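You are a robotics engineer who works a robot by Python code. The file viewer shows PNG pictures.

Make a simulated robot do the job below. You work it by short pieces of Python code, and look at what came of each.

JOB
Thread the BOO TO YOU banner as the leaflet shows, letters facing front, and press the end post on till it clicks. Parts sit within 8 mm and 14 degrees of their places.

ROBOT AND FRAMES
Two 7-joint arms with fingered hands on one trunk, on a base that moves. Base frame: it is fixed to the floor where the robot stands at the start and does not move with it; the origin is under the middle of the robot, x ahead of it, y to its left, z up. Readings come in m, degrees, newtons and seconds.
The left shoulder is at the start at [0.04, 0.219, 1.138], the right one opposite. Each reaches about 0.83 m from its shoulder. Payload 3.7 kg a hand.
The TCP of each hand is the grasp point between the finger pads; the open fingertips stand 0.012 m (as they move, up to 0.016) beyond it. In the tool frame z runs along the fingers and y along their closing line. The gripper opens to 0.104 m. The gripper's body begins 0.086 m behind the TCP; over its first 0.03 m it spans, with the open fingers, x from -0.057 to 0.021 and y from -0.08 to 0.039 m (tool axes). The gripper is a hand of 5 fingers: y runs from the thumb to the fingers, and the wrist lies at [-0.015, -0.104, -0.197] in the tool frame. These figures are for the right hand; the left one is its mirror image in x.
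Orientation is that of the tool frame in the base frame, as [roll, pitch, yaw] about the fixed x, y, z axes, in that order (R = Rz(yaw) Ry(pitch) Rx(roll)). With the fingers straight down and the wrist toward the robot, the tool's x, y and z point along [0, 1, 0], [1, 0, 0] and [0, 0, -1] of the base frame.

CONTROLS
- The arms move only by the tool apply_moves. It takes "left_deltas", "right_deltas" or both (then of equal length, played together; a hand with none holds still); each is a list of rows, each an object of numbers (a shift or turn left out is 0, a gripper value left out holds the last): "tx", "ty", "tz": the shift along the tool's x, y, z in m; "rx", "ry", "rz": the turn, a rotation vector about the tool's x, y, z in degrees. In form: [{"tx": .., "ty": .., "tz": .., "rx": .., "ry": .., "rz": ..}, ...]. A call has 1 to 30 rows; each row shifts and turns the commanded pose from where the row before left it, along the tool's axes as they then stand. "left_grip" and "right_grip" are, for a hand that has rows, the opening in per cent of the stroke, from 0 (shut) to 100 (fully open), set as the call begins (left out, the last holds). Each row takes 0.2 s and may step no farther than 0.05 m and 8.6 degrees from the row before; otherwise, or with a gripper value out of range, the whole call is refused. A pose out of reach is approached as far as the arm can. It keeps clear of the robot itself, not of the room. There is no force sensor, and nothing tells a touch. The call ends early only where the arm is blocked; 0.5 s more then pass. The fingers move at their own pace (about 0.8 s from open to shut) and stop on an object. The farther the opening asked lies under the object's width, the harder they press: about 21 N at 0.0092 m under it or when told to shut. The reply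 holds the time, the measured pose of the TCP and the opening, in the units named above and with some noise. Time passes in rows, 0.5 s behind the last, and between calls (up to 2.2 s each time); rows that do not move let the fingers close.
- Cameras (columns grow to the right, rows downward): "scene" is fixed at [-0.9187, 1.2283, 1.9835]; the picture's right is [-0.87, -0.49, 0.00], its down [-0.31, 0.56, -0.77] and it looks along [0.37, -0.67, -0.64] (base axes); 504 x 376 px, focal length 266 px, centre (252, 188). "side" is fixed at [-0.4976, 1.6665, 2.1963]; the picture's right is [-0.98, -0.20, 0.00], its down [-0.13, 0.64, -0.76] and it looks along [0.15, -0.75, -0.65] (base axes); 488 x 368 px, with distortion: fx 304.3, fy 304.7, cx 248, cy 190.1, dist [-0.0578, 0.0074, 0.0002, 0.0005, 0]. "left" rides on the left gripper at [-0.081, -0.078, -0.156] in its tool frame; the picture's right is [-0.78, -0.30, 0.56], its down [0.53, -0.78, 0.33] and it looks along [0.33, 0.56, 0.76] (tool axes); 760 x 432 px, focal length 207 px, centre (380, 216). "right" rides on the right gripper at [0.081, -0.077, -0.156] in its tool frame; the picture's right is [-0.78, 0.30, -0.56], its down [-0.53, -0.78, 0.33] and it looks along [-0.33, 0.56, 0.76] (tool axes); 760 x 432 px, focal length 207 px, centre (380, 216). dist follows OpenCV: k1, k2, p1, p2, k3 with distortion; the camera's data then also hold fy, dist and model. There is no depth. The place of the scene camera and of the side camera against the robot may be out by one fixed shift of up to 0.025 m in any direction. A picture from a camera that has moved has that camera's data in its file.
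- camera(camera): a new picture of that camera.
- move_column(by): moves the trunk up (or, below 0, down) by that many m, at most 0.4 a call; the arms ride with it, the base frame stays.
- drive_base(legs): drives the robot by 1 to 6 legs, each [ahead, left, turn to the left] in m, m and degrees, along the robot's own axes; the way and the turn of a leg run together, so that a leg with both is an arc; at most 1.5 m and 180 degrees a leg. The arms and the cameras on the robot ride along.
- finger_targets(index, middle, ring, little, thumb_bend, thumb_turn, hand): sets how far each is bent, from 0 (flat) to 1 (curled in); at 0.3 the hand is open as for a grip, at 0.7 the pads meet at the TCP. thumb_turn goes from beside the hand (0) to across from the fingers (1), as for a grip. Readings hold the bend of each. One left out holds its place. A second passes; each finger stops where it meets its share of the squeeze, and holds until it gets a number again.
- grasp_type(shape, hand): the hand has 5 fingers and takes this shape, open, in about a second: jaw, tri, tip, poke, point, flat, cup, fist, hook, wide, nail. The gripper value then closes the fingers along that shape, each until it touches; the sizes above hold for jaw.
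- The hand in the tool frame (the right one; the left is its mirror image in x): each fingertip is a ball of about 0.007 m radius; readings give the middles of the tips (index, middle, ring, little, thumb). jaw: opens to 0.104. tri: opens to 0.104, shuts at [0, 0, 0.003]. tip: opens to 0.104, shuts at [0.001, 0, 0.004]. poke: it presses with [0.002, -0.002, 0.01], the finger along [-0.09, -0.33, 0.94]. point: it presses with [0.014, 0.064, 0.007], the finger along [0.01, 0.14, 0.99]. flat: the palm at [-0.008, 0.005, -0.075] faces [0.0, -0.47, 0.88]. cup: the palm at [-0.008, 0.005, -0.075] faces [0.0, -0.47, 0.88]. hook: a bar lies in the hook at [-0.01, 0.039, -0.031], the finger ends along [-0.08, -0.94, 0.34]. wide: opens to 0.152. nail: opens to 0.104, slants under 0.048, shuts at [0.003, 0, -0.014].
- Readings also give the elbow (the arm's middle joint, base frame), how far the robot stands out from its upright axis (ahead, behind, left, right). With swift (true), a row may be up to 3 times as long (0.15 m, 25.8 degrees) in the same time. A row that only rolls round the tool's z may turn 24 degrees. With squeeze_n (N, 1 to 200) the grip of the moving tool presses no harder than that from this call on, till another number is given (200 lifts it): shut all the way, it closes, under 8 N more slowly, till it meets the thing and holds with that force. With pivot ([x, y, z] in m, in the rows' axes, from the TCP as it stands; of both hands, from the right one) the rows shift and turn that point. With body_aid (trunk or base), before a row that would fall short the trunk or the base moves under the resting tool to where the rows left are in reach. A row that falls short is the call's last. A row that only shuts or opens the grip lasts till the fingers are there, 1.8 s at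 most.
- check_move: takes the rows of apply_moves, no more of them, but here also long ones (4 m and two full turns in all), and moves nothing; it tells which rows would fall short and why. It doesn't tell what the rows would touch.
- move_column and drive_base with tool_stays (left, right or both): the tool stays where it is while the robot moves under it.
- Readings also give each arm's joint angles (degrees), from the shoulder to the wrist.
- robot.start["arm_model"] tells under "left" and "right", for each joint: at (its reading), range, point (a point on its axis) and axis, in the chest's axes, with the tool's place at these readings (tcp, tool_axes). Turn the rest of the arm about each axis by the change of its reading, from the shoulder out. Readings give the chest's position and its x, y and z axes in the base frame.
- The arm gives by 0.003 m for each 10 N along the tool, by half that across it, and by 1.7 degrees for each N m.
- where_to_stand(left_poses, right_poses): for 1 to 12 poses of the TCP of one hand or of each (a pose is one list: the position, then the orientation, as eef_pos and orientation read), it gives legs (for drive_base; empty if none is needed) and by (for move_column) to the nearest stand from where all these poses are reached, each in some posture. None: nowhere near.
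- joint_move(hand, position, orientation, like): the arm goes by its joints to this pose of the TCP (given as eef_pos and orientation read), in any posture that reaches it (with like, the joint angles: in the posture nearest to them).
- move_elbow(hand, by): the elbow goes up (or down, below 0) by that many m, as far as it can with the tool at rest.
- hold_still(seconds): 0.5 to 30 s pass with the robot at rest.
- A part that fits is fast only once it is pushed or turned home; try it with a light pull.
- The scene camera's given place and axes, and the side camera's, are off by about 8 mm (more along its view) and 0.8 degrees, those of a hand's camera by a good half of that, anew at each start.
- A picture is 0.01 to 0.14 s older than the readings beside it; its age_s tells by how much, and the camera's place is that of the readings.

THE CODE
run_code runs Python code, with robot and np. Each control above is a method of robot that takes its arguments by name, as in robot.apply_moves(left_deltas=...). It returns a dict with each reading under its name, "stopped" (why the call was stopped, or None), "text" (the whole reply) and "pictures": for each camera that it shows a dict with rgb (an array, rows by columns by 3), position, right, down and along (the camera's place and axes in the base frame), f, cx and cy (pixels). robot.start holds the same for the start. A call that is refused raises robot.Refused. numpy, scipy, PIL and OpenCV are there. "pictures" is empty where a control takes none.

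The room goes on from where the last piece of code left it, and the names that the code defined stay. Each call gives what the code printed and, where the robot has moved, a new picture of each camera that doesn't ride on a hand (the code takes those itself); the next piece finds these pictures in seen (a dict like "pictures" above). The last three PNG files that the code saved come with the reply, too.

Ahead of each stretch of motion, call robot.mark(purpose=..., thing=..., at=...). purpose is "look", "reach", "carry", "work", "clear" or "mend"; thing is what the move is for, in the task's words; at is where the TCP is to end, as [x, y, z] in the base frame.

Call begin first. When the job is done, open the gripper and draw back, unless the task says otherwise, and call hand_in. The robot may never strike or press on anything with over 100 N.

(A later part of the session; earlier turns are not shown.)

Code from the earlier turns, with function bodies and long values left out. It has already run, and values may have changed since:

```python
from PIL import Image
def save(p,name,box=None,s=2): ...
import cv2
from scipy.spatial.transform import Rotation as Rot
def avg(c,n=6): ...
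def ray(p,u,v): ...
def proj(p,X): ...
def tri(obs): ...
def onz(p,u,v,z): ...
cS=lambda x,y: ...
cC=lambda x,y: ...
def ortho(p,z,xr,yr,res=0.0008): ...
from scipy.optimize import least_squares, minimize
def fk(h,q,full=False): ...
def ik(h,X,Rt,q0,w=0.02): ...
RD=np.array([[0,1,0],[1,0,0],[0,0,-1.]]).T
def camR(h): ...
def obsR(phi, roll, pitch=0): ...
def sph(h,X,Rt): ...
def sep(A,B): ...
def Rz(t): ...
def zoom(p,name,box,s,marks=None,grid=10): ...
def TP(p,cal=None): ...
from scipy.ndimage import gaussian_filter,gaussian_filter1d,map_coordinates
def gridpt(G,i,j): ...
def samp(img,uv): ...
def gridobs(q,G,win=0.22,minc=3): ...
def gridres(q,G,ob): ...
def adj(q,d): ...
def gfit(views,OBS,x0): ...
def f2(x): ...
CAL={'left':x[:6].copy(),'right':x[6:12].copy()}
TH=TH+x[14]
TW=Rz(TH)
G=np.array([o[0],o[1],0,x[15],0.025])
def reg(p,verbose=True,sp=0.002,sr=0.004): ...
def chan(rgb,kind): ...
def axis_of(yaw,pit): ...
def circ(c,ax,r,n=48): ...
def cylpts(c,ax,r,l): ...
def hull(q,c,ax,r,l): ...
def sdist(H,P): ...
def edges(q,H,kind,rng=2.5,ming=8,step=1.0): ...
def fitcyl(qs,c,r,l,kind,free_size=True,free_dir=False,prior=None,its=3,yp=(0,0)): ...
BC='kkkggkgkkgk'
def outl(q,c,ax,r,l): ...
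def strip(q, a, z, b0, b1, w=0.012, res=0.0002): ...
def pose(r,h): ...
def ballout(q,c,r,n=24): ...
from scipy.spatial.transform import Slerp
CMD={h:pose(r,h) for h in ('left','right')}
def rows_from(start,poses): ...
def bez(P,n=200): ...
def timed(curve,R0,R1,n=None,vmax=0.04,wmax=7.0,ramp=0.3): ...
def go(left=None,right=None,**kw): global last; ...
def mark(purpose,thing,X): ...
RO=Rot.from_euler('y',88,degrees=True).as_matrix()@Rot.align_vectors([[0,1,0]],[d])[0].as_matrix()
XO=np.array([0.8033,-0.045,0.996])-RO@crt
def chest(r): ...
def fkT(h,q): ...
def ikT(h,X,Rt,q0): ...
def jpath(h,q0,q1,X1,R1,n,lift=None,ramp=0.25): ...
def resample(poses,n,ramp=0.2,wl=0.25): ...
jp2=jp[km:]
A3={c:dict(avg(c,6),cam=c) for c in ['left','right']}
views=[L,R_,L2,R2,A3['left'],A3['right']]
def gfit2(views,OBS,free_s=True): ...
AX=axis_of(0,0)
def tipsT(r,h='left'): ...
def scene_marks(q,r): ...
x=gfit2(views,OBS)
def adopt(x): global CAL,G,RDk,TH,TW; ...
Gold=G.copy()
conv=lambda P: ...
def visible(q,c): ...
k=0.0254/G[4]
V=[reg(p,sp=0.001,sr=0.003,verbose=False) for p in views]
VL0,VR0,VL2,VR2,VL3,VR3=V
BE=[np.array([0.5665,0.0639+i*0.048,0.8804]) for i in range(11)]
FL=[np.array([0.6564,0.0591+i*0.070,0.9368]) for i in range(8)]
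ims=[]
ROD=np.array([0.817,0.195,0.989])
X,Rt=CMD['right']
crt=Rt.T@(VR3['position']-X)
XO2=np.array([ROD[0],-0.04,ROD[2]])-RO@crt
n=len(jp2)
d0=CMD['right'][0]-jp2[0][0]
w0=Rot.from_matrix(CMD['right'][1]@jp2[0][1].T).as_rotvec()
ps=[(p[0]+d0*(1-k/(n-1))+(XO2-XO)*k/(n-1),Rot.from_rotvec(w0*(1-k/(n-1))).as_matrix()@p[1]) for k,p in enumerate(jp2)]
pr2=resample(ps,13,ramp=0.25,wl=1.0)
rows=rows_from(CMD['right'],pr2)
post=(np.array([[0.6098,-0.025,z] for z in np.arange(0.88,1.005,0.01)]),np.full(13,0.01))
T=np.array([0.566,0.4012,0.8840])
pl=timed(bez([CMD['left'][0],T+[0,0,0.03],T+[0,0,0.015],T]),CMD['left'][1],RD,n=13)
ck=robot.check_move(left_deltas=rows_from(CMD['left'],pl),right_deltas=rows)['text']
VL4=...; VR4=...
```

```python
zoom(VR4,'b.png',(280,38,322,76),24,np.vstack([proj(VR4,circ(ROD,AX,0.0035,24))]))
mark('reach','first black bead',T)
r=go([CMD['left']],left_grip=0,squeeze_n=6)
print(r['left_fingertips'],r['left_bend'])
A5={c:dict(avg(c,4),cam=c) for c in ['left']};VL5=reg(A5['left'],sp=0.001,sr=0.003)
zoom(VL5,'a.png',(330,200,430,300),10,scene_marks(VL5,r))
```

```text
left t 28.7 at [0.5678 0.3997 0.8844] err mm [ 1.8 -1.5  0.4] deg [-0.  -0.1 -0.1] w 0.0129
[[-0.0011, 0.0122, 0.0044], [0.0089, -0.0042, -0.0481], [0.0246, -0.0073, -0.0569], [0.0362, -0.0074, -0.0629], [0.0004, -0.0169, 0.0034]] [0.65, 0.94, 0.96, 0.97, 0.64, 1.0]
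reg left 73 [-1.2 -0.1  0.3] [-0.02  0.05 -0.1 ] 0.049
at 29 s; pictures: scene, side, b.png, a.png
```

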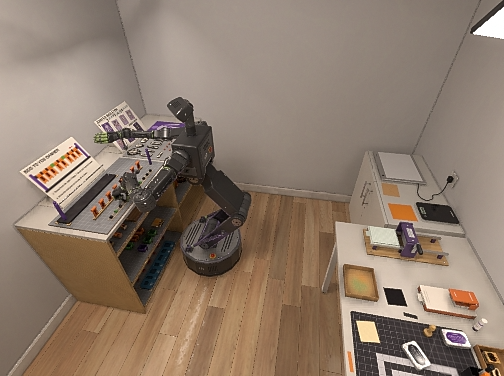

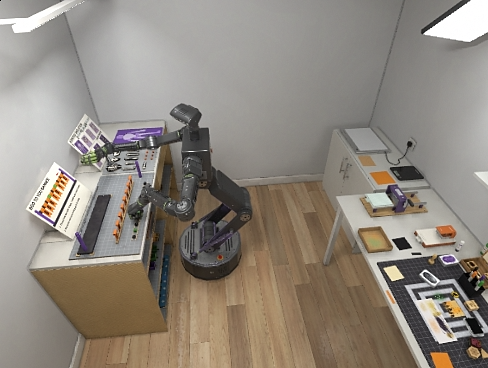

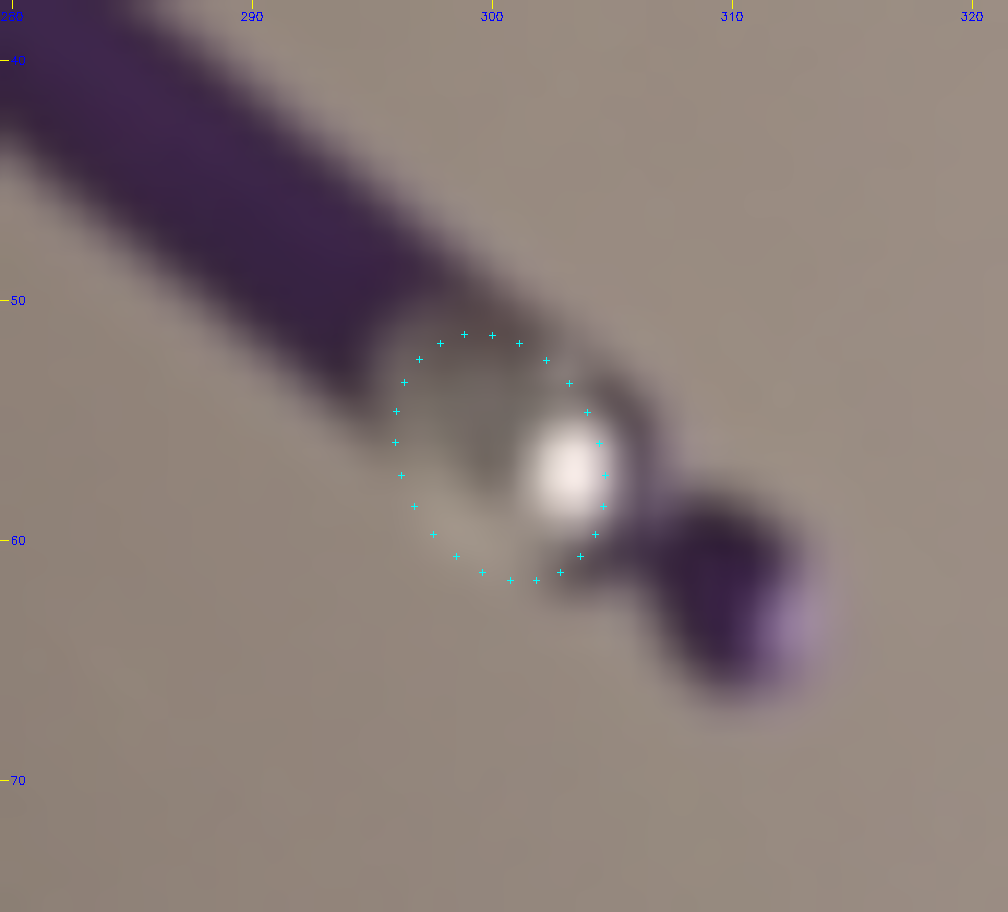

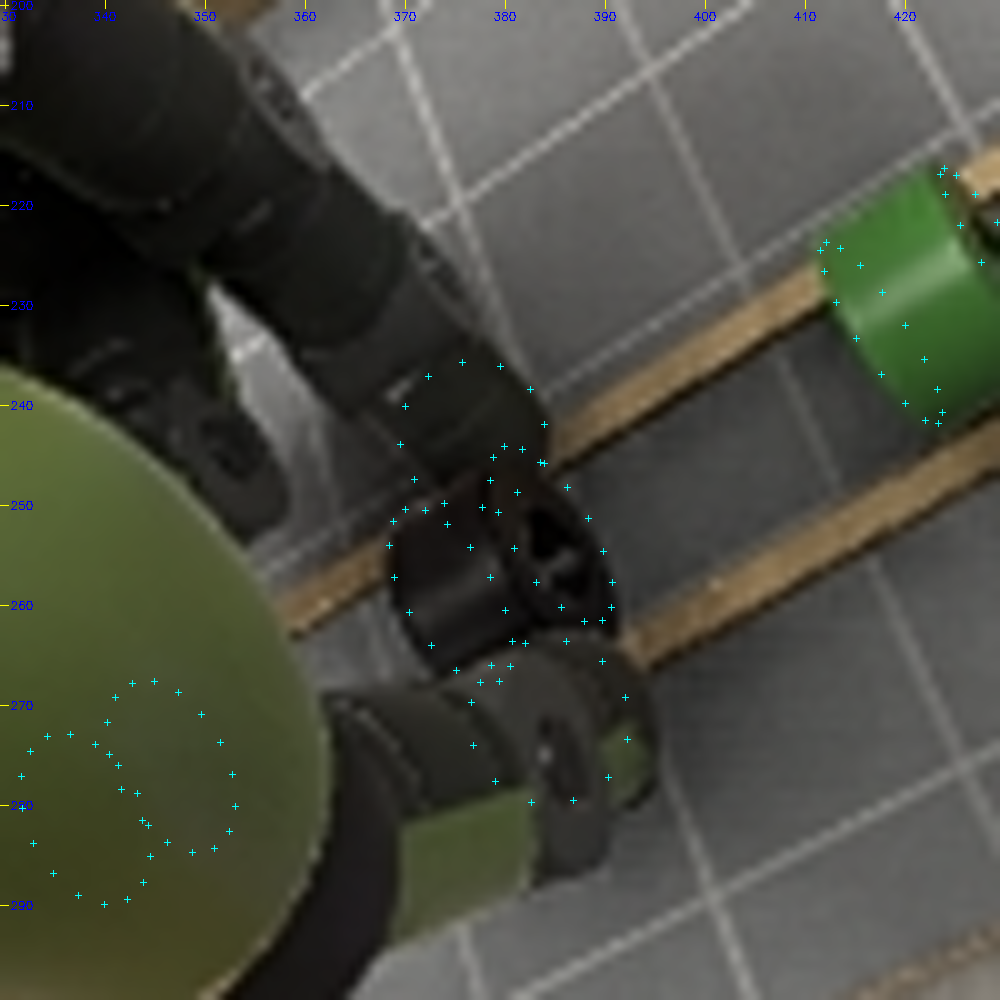

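```python
def rounded(W,rad):
    W=[np.array(w,float) for w in W];rad=np.broadcast_to(rad,len(W)-2);out=[W[0][None]]
    for i in range(1,len(W)-1):
        d0=W[i-1]-W[i];d1=W[i+1]-W[i];l0=np.linalg.norm(d0);l1=np.linalg.norm(d1)
        r0=min(rad[i-1],l0*(1 if i==1 else .5));r1=min(rad[i-1],l1*(1 if i==len(W)-2 else .5))
        out.append(bez([W[i]+d0/l0*r0,W[i],W[i]+d1/l1*r1],40))
    out.append(W[-1][None]);return np.vstack(out)
def profile(curve,R0,R1,vmax=0.042,acc=0.009,v0=0.004,v1=0.003):
    sl=np.r_[0,np.cumsum(np.linalg.norm(np.diff(curve,axis=0),axis=1))];Lc=sl[-1]
    for n in range(1,40):
        k=np.arange(n);v=np.minimum(vmax,np.minimum(v0+acc*k,v1+acc*(n-1-k)))
        if v.sum()>=Lc: break
    s=np.cumsum(v)/v.sum();sp=Slerp([0,1],Rot.from_matrix([R0,R1]))
    return [(np.array([np.interp(u*Lc,sl,curve[:,j]) for j in range(3)]),sp(min(u,1)).as_matrix()) for u in s]
def carry_path(T1,R1,kind):
    X0,R0=CMD['left'];bx=min(T1[1]-0.008,0.17)
    if kind=='f': W=[X0,X0+[0,0,0.045],[0.72,bx+(X0[1]-bx)*(0.75 if X0[1]>bx else 0.6),T1[2]],[0.765,bx,T1[2]],[T1[0],bx,T1[2]],T1];rad=[0.02,0.04,0.04,0.012]
    else: W=[X0,[X0[0],X0[1],0.985],[0.755,bx,T1[2]+0.002],[T1[0],bx,T1[2]],T1];rad=[0.05,0.05,0.012]
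    return profile(rounded(W,rad),R0,R1)
T1=np.array([0.8175,0.181,0.9925])
pl=carry_path(T1,RD,'k');print(len(pl));print(np.array([p[0] for p in pl]).round(3))
print(min(sep(sph('left',*p),sph('right',*CMD['right'])) for p in pl))
ck=robot.check_move(left_deltas=rows_from(CMD['left'],pl))['text'];print(ck[:100])
if ck.startswith('every'):
    mark('carry','first black bead',T1)
    r=go(pl);print(r['left_fingertips'],r['left_joint angles'],pose(r,'right')[0])
    A6={c:dict(avg(c,8),cam=c) for c in ['left','right']};A6['r']=r
    VL6=reg(A6['left'],sp=0.001,sr=0.003);VR6=reg(A6['right'],sp=0.001,sr=0.003);print(VR6['position'])
    zoom(VL6,'a.png',(300,180,440,320),7,proj(VL6,circ(ROD,AX,0.0035,24)));zoom(VR6,'b.png',(260,10,360,110),10,proj(VR6,circ(ROD,AX,0.0035,24)))
```

```text
16
[[0.566 0.401 0.888]
 [0.566 0.401 0.9  ]
 [0.566 0.401 0.921]
 [0.567 0.4   0.951]
 [0.581 0.383 0.981]
 [0.605 0.353 0.987]
 [0.631 0.322 0.988]
 [0.656 0.291 0.99 ]
 [0.681 0.26  0.991]
 [0.707 0.229 0.992]
 [0.733 0.198 0.993]
 [0.762 0.176 0.994]
 [0.79  0.17  0.993]
 [0.81  0.17  0.993]
 [0.817 0.178 0.993]
 [0.818 0.181 0.992]]
0.040482030650183784
every row is in reach
left fingertips at the last pose, as now bent (base frame): [[0.727, 0.437, 0.
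left t 32.9 at [0.8185 0.1781 0.9939] err mm [ 1.  -2.9  1.4] deg [-0.  -0.  -0.1] w 0.0131
[[-0.0011, 0.0122, 0.0044], [0.0086, -0.0017, -0.0582], [0.0249, -0.0041, -0.0659], [0.0372, -0.0055, -0.0708], [-0.0008, -0.0158, 0.0027]] [77.2, 19.3, -56.7, 74.7, 42.4, -87.0, 42.7] [0.9078 0.0793 1.0982]
reg left 237 [-1.  -1.1  0.9] [-0.03 -0.08 -0.08] 0.057
reg right 26 [ 0.9 -0.2 -0.1] [ 0.11 -0.09  0.05] 0.092
[ 0.8158 -0.039   0.987 ]
at 33 s; pictures: scene, side, a.png, b.png
```

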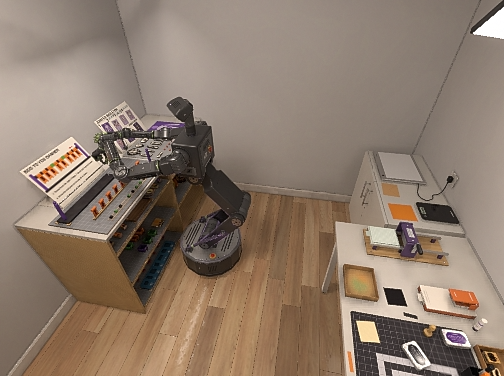

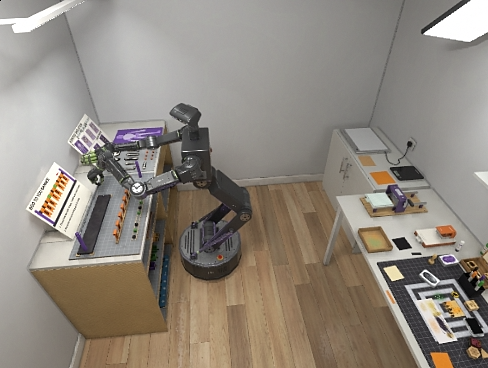

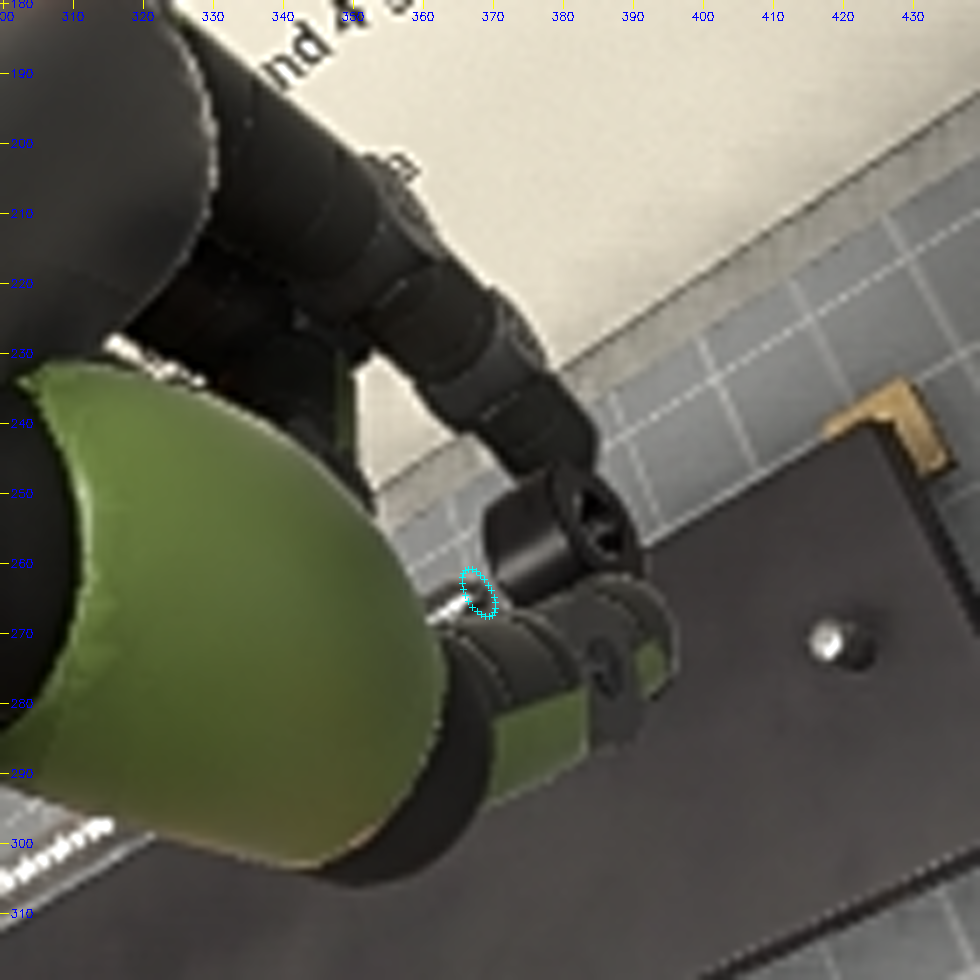

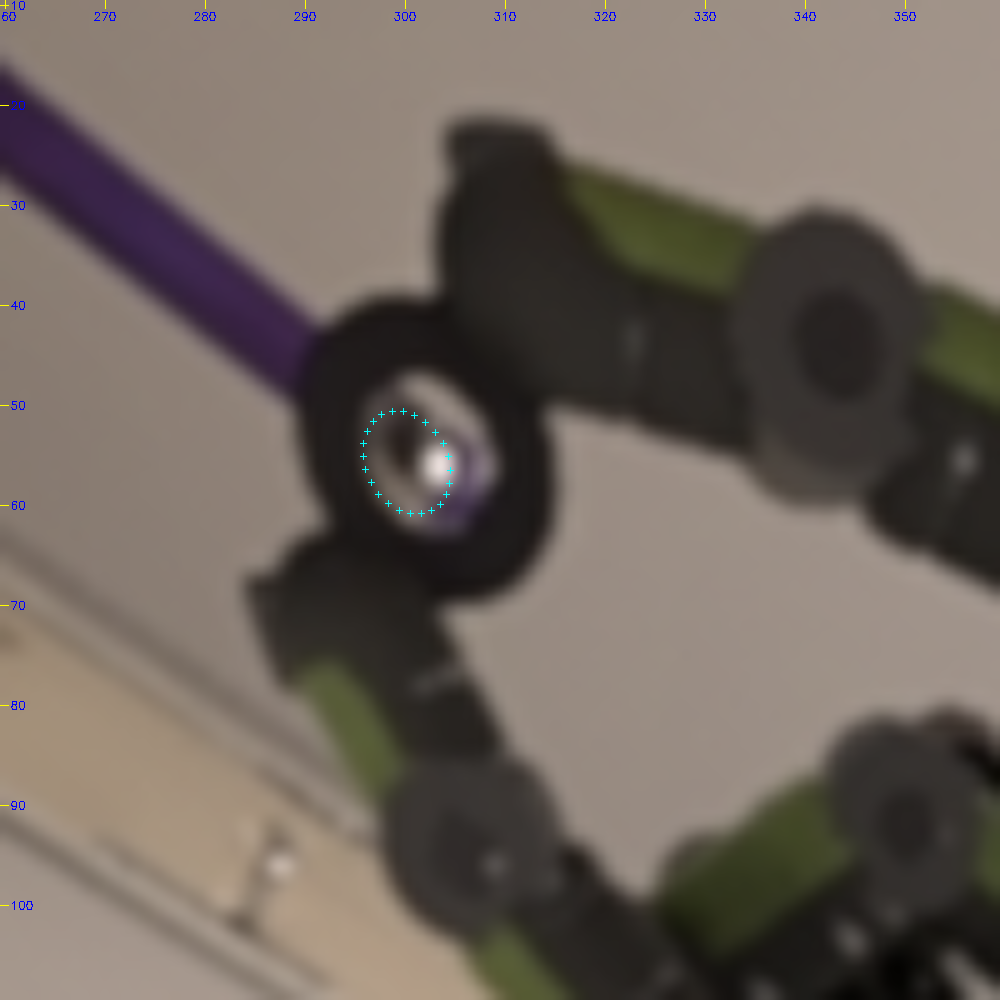

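```python
def rect(q,b,c=None,w=0.016,res=0.0001):
    """view along +b: columns toward the robot (-a)... returned with a to the right, z up"""
    c=ROD if c is None else c
    t=np.arange(-w,w+res/2,res);Aa,Z=np.meshgrid(c[0]+t,c[2]-t)
    uv=proj(q,np.stack([Aa.ravel(),np.full(Aa.size,b),Z.ravel()],1)).astype(np.float32)
    return cv2.remap(q['rgb'],uv[:,0].reshape(Aa.shape),uv[:,1].reshape(Aa.shape),cv2.INTER_CUBIC)
def show_rect(q,b,circles=(),gam=0.6,s=2,w=0.016):
    im=rect(q,b,w=w);im=(255*(im/255.)**gam).astype(np.uint8);im=cv2.resize(im,None,fx=s,fy=s,interpolation=cv2.INTER_CUBIC)
    for (da,dz,rr,col) in circles:
        for t in np.linspace(0,2*np.pi,36,endpoint=False):
            cv2.circle(im,(int(round(((w+da+rr*np.cos(t))/0.0001+0.5)*s-0.5)),int(round(((w-dz-rr*np.sin(t))/0.0001+0.5)*s-0.5))),1,col,-1)
    return im
Image.fromarray(np.hstack([show_rect(VR4,0.197,[(0,0,0.0037,(0,255,255))],gam=1),show_rect(VR6,0.197,[(0,0,0.0037,(0,255,255))])])).save('a.png')
# rod width in the left view
im,n,t=strip(VL6,ROD[0],ROD[2],0.26,0.30,w=0.008);print(n,dict(zip((t[::3]*1000).round(1).tolist(),im.mean((1,2))[::3].round().astype(int).tolist())))
save(A6['left'],'l.png')
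xx,e=fitcyl([VL6,VR6],np.array([0.816,0.179,0.990]),0.0092,0.012,'k',free_size=False,free_dir=True,prior=[0.003]*3);print(xx[:5]*1000,np.degrees(xx[5:]),e)
```

```text
[0.8997 0.     0.4365] {8.0: 112, 7.4: 116, 6.8: 111, 6.2: 110, 5.6: 114, 5.0: 116, 4.4: 118, 3.8: 115, 3.2: 107, 2.6: 100, 2.0: 105, 1.4: 125, 0.8: 168, 0.2: 202, -0.4: 201, -1.0: 187, -1.6: 142, -2.2: 99, -2.8: 88, -3.4: 87, -4.0: 95, -4.6: 118, -5.2: 142, -5.8: 125, -6.4: 79, -7.0: 57, -7.6: 60}
[815.5017 180.0846 989.7168   9.2021  11.9995] [-0.0847 -6.915 ] 0.19390465688184336
at 33 s; pictures: a.png, l.png
```

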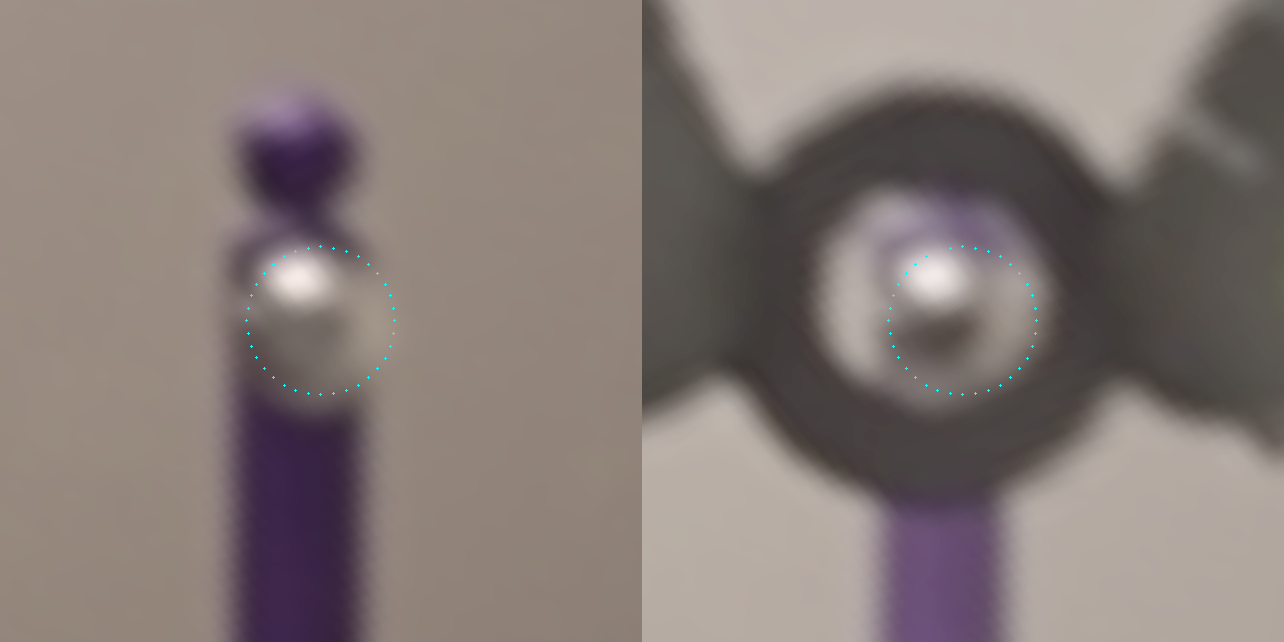

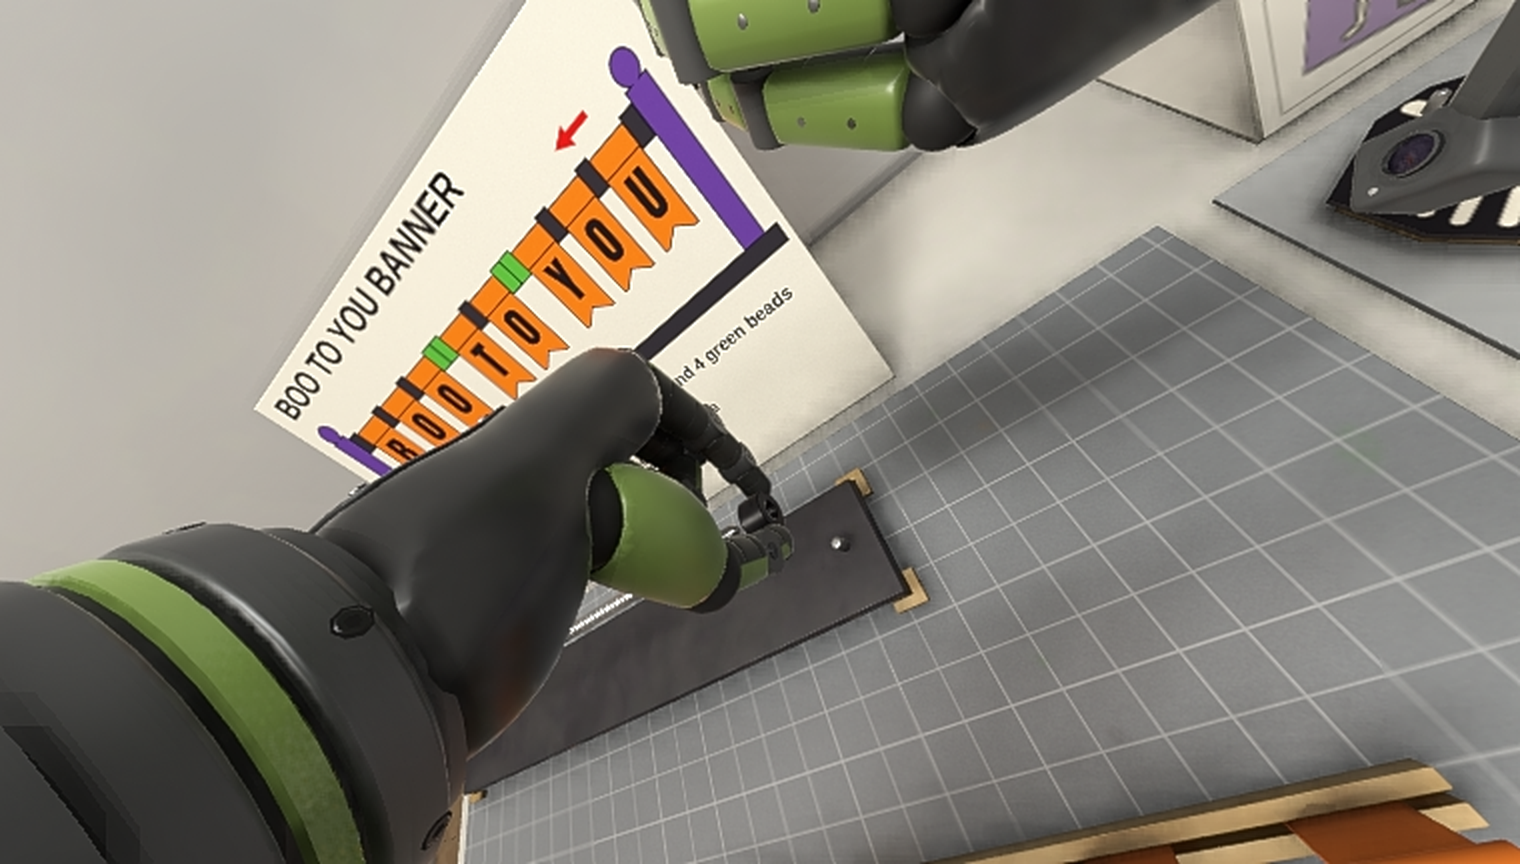

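```python
ROD=np.array([0.8172,0.195,0.9885])
def look(n=6,verbose=False):
    A={c:dict(avg(c,n),cam=c) for c in ['left','right']}
    return reg(A['left'],verbose,sp=0.001,sr=0.003),reg(A['right'],verbose,sp=0.001,sr=0.003)
def radial(q,b,c0,r0,sign,ch,rng=0.0022,n=72,ming=3):
    """edge points round a circle in the plane b; sign=+1: channel rises outward"""
    th=np.linspace(0,2*np.pi,n,endpoint=False);t=np.arange(r0-rng-0.0008,r0+rng+0.0008,0.00005)
    Aa=c0[0]+np.cos(th)[:,None]*t;Z=c0[1]+np.sin(th)[:,None]*t
    uv=proj(q,np.stack([Aa.ravel(),np.full(Aa.size,b),Z.ravel()],1))
    pr=map_coordinates(ch,[uv[:,1],uv[:,0]],order=3,mode='nearest').reshape(Aa.shape)
    g=sign*gaussian_filter1d(pr,6,axis=1,order=1,mode='nearest')*20
    k=np.argmax(g[:,16:-16],1)+16;gm=g[np.arange(n),k];ok=(gm>ming)&(k>16)&(k<len(t)-17)
    return np.stack([c0[0]+np.cos(th)*t[k],c0[1]+np.sin(th)*t[k]],1)[ok],gm[ok],th[ok]
def circfit(P,c0,r0,sr=0.0003,w=None):
    w=np.ones(len(P)) if w is None else w
    s=least_squares(lambda x:np.r_[w*(np.linalg.norm(P-x[:2],axis=1)-x[2])/0.0002,(x[2]-r0)/sr],np.r_[c0,r0],loss='cauchy',x_scale=0.001)
    return s.x,np.median(abs(s.fun))*0.2
def hole_k(q,b):
    gray=q['rgb'].astype(float).mean(2);c=ROD[[0,2]].copy()
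    for it in range(3):
        P,g,th=radial(q,b,c,0.0053,-1,gray);x,e=circfit(P,c,0.0053,0.001);c=x[:2]
    P,g,th=radial(q,b-0.012,c,0.0092,+1,gray,ming=10);m=abs(np.sin(th))>0.62;y,e2=circfit(P[m],c,0.0092,0.001)
    print('hole',((x[:2]-ROD[[0,2]])*1000).round(2),round(x[2]*1000,2),round(e,2),'outer',((y[:2]-ROD[[0,2]])*1000).round(2),round(y[2]*1000,2),round(e2,2))
    return x,y
x,y=hole_k(VR6,0.186)
dd=ROD[[0,2]]-x[:2]
X0=CMD['left'][0];T2=X0+[dd[0],0.005,dd[1]]
mark('work','thread the first black bead on the rod',T2+[0,0.035,0])
r=go([(X0+[dd[0]*.7,0.002,dd[1]*.7],RD),(T2,RD)])
VL7,VR7=look();x,y=hole_k(VR7,0.191)
Image.fromarray(np.hstack([show_rect(VR7,0.195,[(0,0,0.004,(0,255,255))]),zoom(VL7,None,(345,225,415,295),9,proj(VL7,circ(ROD,AX,0.004,24)))[:630].repeat(1,0)[np.clip(np.arange(642),0,629)]])).save('a.png')
```

```text
hole [-1.69  1.57] 5.2 0.06 outer [-1.75  1.41] 9.55 0.07
left t 33.6 at [0.8196 0.1842 0.9914] err mm [ 0.4 -1.8  0.5] deg [-0.  -0.  -0.1] w 0.0131
hole [-0.43 -0.87] 4.95 0.15 outer [-0.86 -0.55] 9.46 0.1
at 34 s; pictures: scene, side, a.png
```

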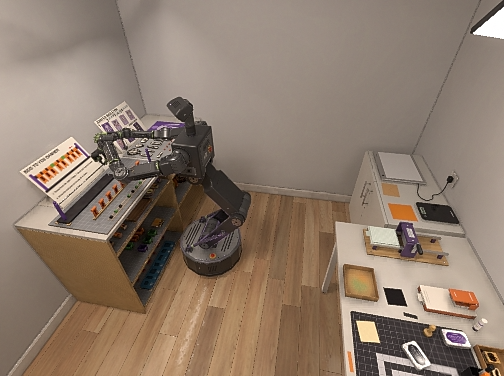

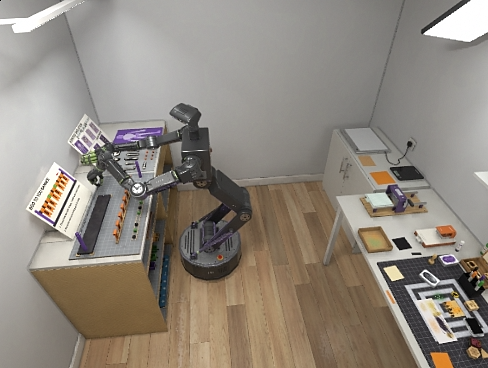

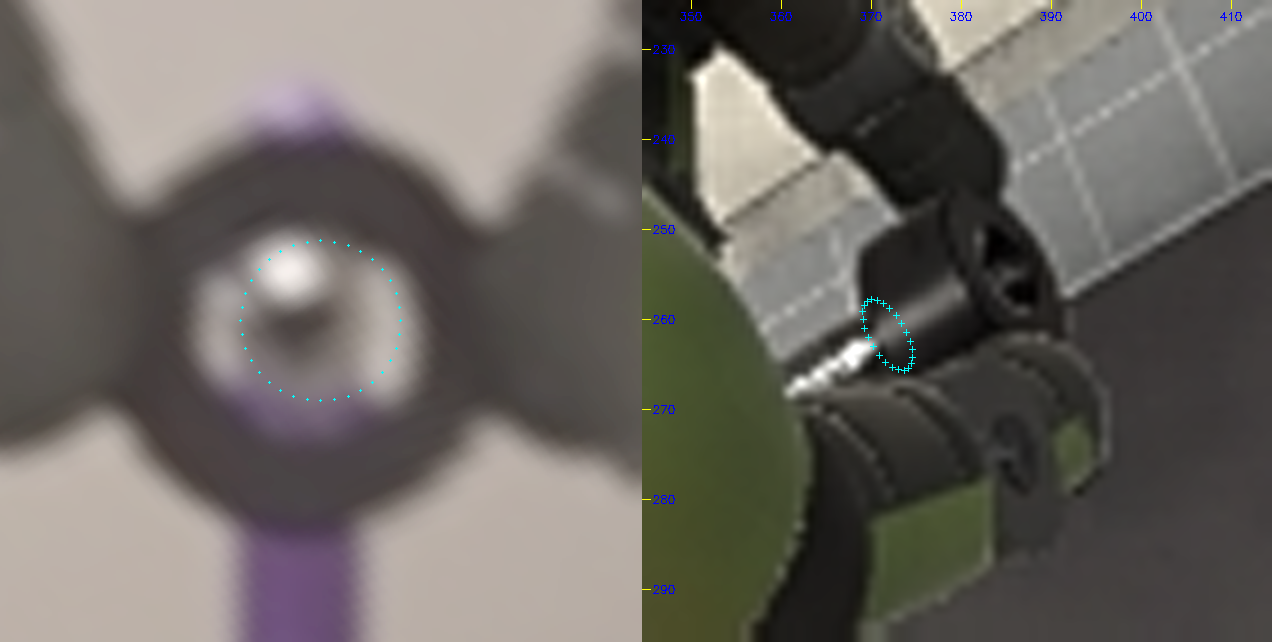

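```python
def thread_path(dd,b_end,slow=0.010):
    X0,R0=CMD['left'];D=b_end-X0[1];s=[0.001];v=0.002
    while s[-1]<D:
        v=0.003 if s[-1]<slow else min(v+0.004,0.014,max(0.003,(D-s[-1])*0.55))
        s.append(s[-1]+v)
    s=np.array(s);s[-1]=D
    if len(s)>2 and s[-1]-s[-2]<0.001: s=np.delete(s,-2)
    return [(X0+[dd[0],u,dd[1]],R0) for u in s]
pl=thread_path([0.0004,0.0006],0.222)
r=go(pl);print(len(pl),r['left_fingertips'])
VL8,VR8=look();x,y=hole_k(VR8,0.227)
def both(VL,VR,name='a.png',b=0.195,marks=None):
    a=show_rect(VR,b,[(0,0,0.004,(0,255,255))]);m=proj(VL,circ(ROD,AX,0.004,24))
    l=zoom(VL,None,(320,215,440,305),7,m if marks is None else np.vstack([m,marks]));l=l[np.clip(np.arange(642),0,629)]
    Image.fromarray(np.hstack([a,l])).save(name)
both(VL8,VR8)
```

```text
left t 35.6 at [0.82   0.221  0.9931] err mm [ 0.4 -1.   1.6] deg [-0.1 -0.2 -0.3] w 0.0131
8 [[-0.0011, 0.0122, 0.0044], [0.0086, -0.0017, -0.0582], [0.0249, -0.0041, -0.0659], [0.0372, -0.0055, -0.0708], [-0.0008, -0.0158, 0.0027]]
hole [-0.07  0.18] 5.26 0.21 outer [-0.3   0.29] 9.48 0.14
at 36 s; pictures: scene, side, a.png
```

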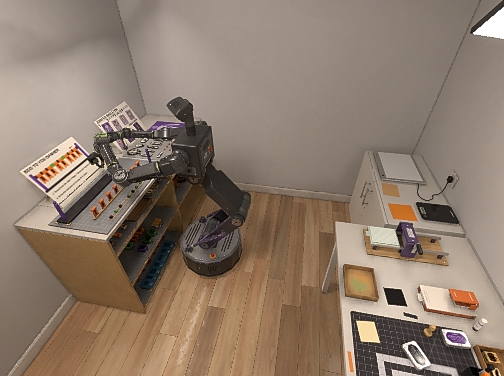

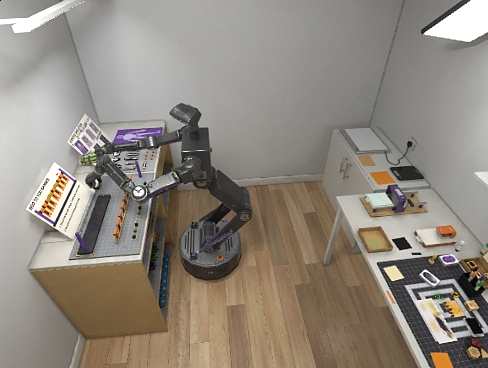

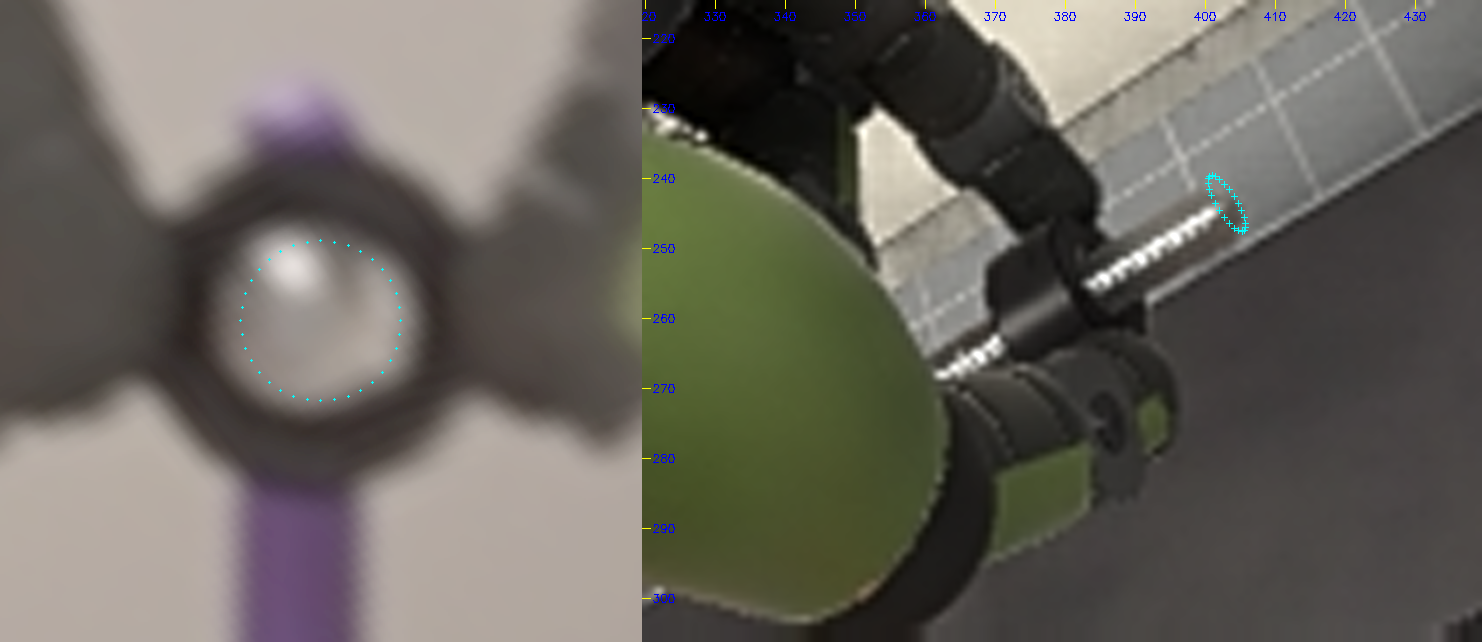

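```python
OFF=np.array([-0.0010,0.0012,0.0036])
def reach_path(T):
    X0,R0=CMD['left'];zt=X0[2]+0.04
    W=[X0,[X0[0],X0[1],zt],[T[0],T[1],max(T[2]+0.055,1.0)],T]
    return [CMD['left']]+profile(rounded(W,[0.016,0.04 if T[2]>0.9 else 0.06]),R0,RD,v0=0.006)
def reach(name,obj,grip=28,prev=None):
    T=obj+OFF;pl=reach_path(T)
    mark('reach',name,T)
    r=go(pl,left_grip=grip);return r
pl=reach_path(FL[2]+OFF);print(np.array([p[0] for p in pl]).round(3))
r=reach('flag B',FL[2])
VL9,VR9=look()
zoom(VL9,'a.png',(330,200,450,310),9,scene_marks(VL9,r));Image.fromarray(show_rect(VR9,0.195,[(0,0,0.004,(0,255,255))])).save('b.png')
print(VL9['d'][:3]*1000)
```

```text
[[0.82  0.222 0.992]
 [0.82  0.222 0.997]
 [0.82  0.222 1.011]
 [0.811 0.221 1.029]
 [0.781 0.217 1.024]
 [0.742 0.212 1.017]
 [0.704 0.207 1.009]
 [0.671 0.202 0.997]
 [0.657 0.2   0.974]
 [0.655 0.2   0.954]
 [0.655 0.2   0.943]
 [0.655 0.2   0.94 ]]
left t 39.0 at [0.6543 0.1995 0.9415] err mm [-1.1 -0.8  1.1] deg [-0.  -0.  -0.1] w 0.0272
[-1.7541 -0.0166  1.8035]
at 39 s; pictures: scene, side, a.png, b.png
```

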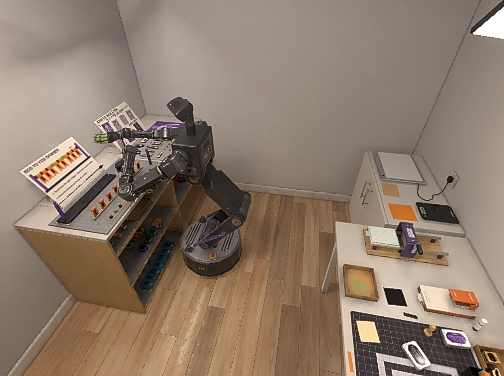

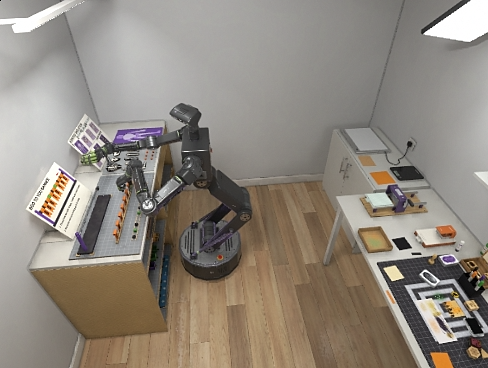

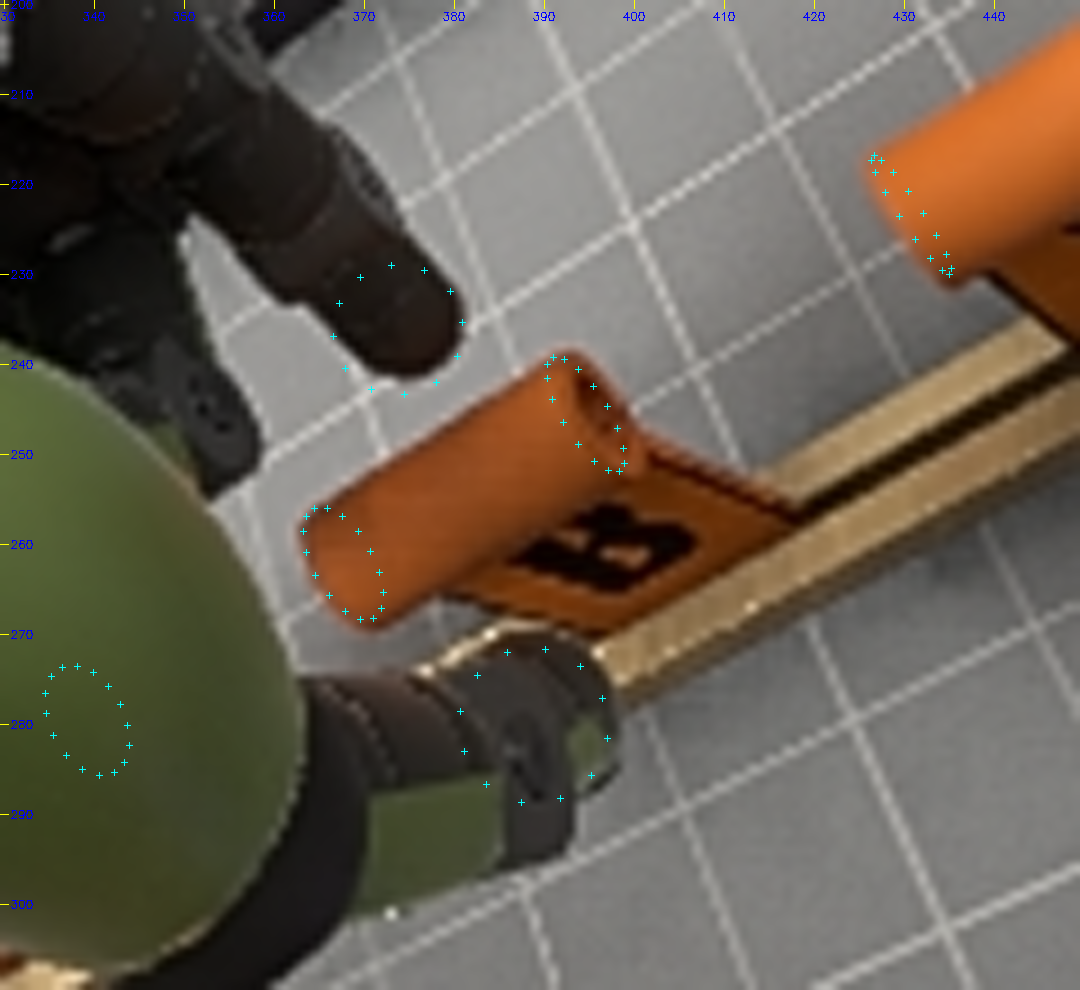

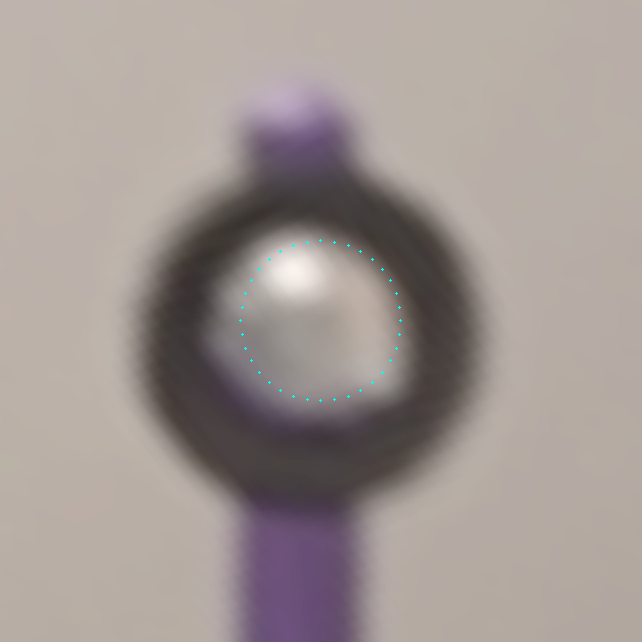

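```python
ROD=np.array([0.8169,0.195,0.9885])
Ls=[]
for i in range(3):
    p=dict(avg('left',3),cam='left');q=reg(p,True,sp=0.002,sr=0.004);Ls.append(q);print(q['position'],p['age_s'],q['position']-CMD['left'][0])
for nm,q in (('VL3',VL3),('VL4',VL4),('VL5',VL5),('VL6',VL6),('VL7',VL7),('VL8',VL8),('VL9',VL9)): print(nm,q['position'],np.degrees(Rot.from_matrix(np.stack([q['right'],q['down'],q['along']],1)@np.stack([VL3['right'],VL3['down'],VL3['along']],1).T).as_rotvec()).round(2))
xx,e=fitcyl([Ls[-1]],FL[2],0.007,0.034,'o',prior=[0.002,0.003,0.0003]);print(xx[:5]*1000,e)
```

```text
reg left 239 [-1.8 -0.   1.8] [ 0.19 -0.12 -0.12] 0.037
[0.5771 0.1177 1.0956] 0.027 [-0.0783 -0.0826  0.1552]
reg left 239 [-1.8 -0.   1.8] [ 0.19 -0.12 -0.12] 0.034
[0.5771 0.1177 1.0956] 0.027 [-0.0783 -0.0826  0.1552]
reg left 239 [-1.8 -0.   1.8] [ 0.19 -0.12 -0.12] 0.037
[0.5771 0.1177 1.0956] 0.027 [-0.0783 -0.0826  0.1552]
VL3 [0.4813 0.3172 1.08  ] [0. 0. 0.]
VL4 [0.4888 0.3168 1.0394] [0.02 0.01 0.03]
VL5 [0.4885 0.3167 1.0388] [ 0.07 -0.01  0.04]
VL6 [0.7398 0.0968 1.148 ] [0.05 0.03 0.04]
VL7 [0.7404 0.1025 1.1462] [ 0.03 -0.02  0.03]
VL8 [0.7406 0.1379 1.1467] [ 0.03 -0.07 -0.02]
VL9 [0.5771 0.1177 1.0956] [ 0.03 -0.01  0.01]
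[655.7595 198.125  936.7887   6.8406  33.8626] 0.10283804545009217
at 39 s; pictures: none, as the robot has not moved
```

```python
def carry(name,kind,T1):
    pl=[CMD['left']]+carry_path(T1,RD,kind)
    mark('carry',name,T1)
    return go(pl,left_grip=0,squeeze_n=6)
T1=np.array([0.8190,0.1762,0.9918])
print(np.array([p[0] for p in carry_path(T1,RD,'f')]).round(3))
r=carry('flag B','f',T1);print(r['left_fingertips'])
VL,VR=look();print(VL['position']-T1)
both(VL,VR,b=0.19)
zoom(VR,'b.png',(220,0,360,110),8)
```

```text
[[0.655 0.2   0.944]
 [0.655 0.2   0.957]
 [0.658 0.2   0.978]
 [0.686 0.197 0.988]
 [0.724 0.188 0.991]
 [0.759 0.173 0.992]
 [0.788 0.168 0.992]
 [0.809 0.168 0.992]
 [0.819 0.173 0.992]
 [0.819 0.176 0.992]]
left t 42.3 at [0.8185 0.1747 0.994 ] err mm [-0.5 -1.5  2.2] deg [-0.1  0.  -0.2] w 0.0002
[[-0.0025, 0.0037, 0.0041], [0.0082, -0.0029, -0.0583], [0.0251, -0.0066, -0.0645], [0.0363, -0.0061, -0.0695], [-0.0002, -0.0067, 0.0037]]
[-0.0791 -0.0836  0.1553]
at 42 s; pictures: scene, side, a.png, b.png
```

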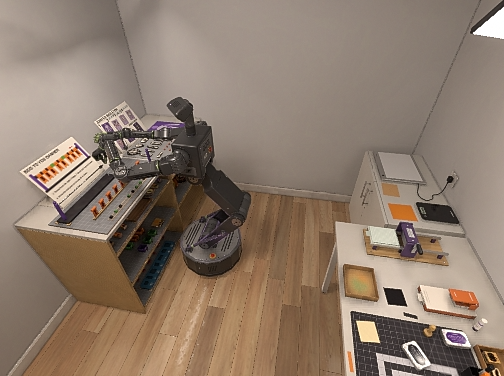

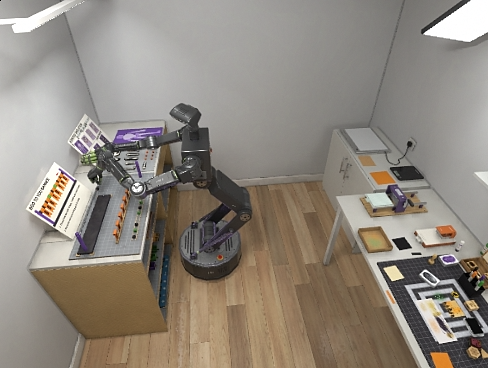

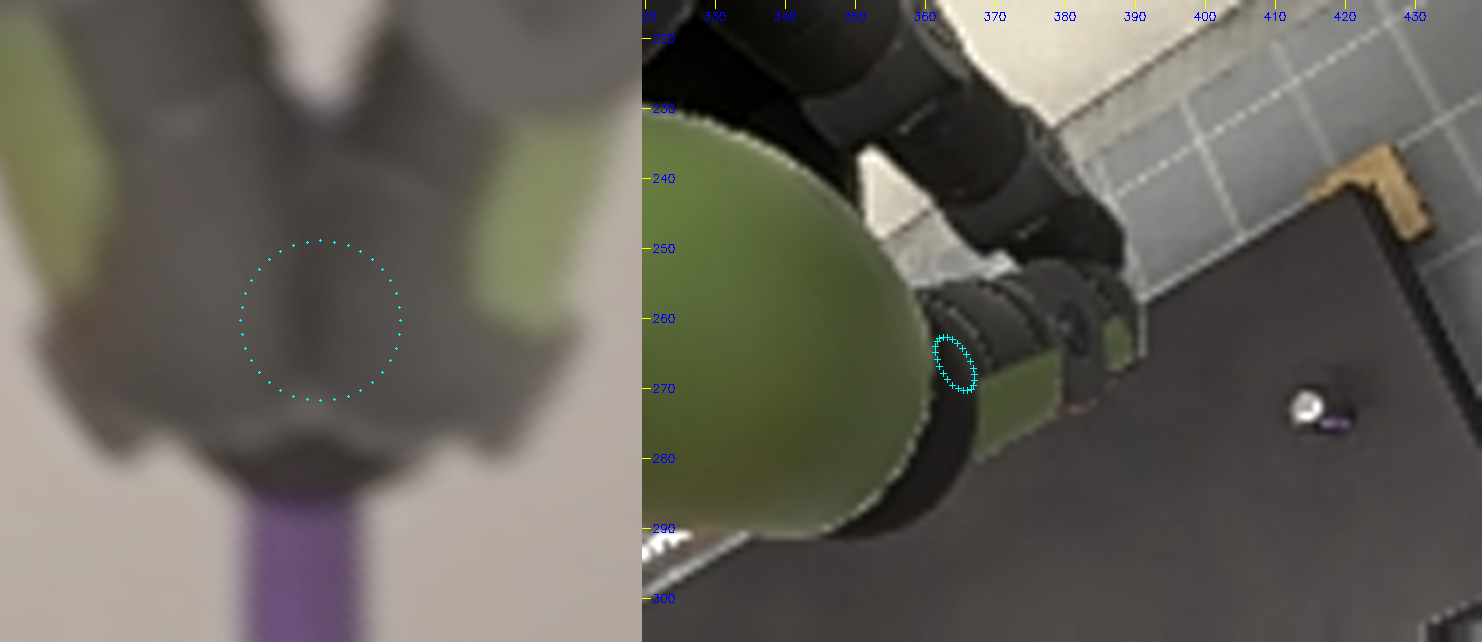

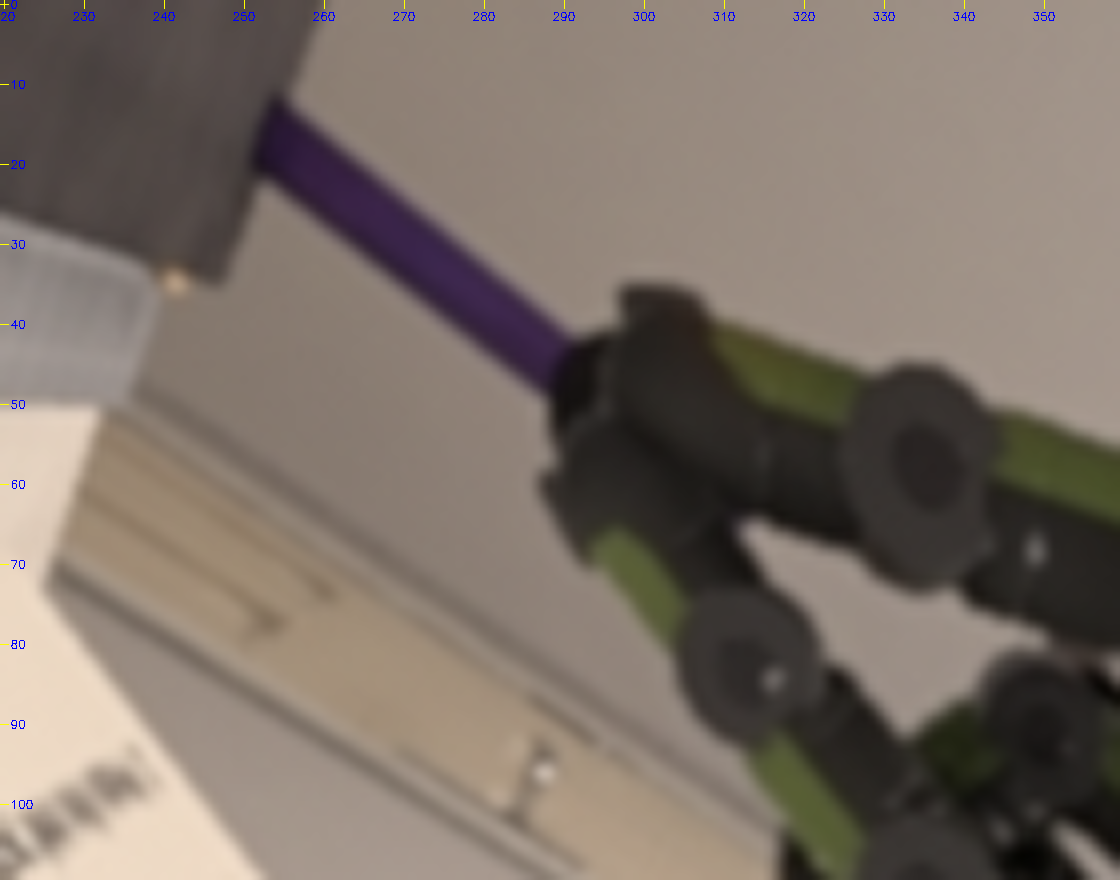

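```python
save(VL,'l.png');S1=avg('side',6);C1=avg('scene',6)
save(S1,'s.png',(60,160,165,270),10);save(C1,'c.png',(45,140,165,245),10)
```

```text
at 42 s; pictures: l.png, s.png, c.png
```

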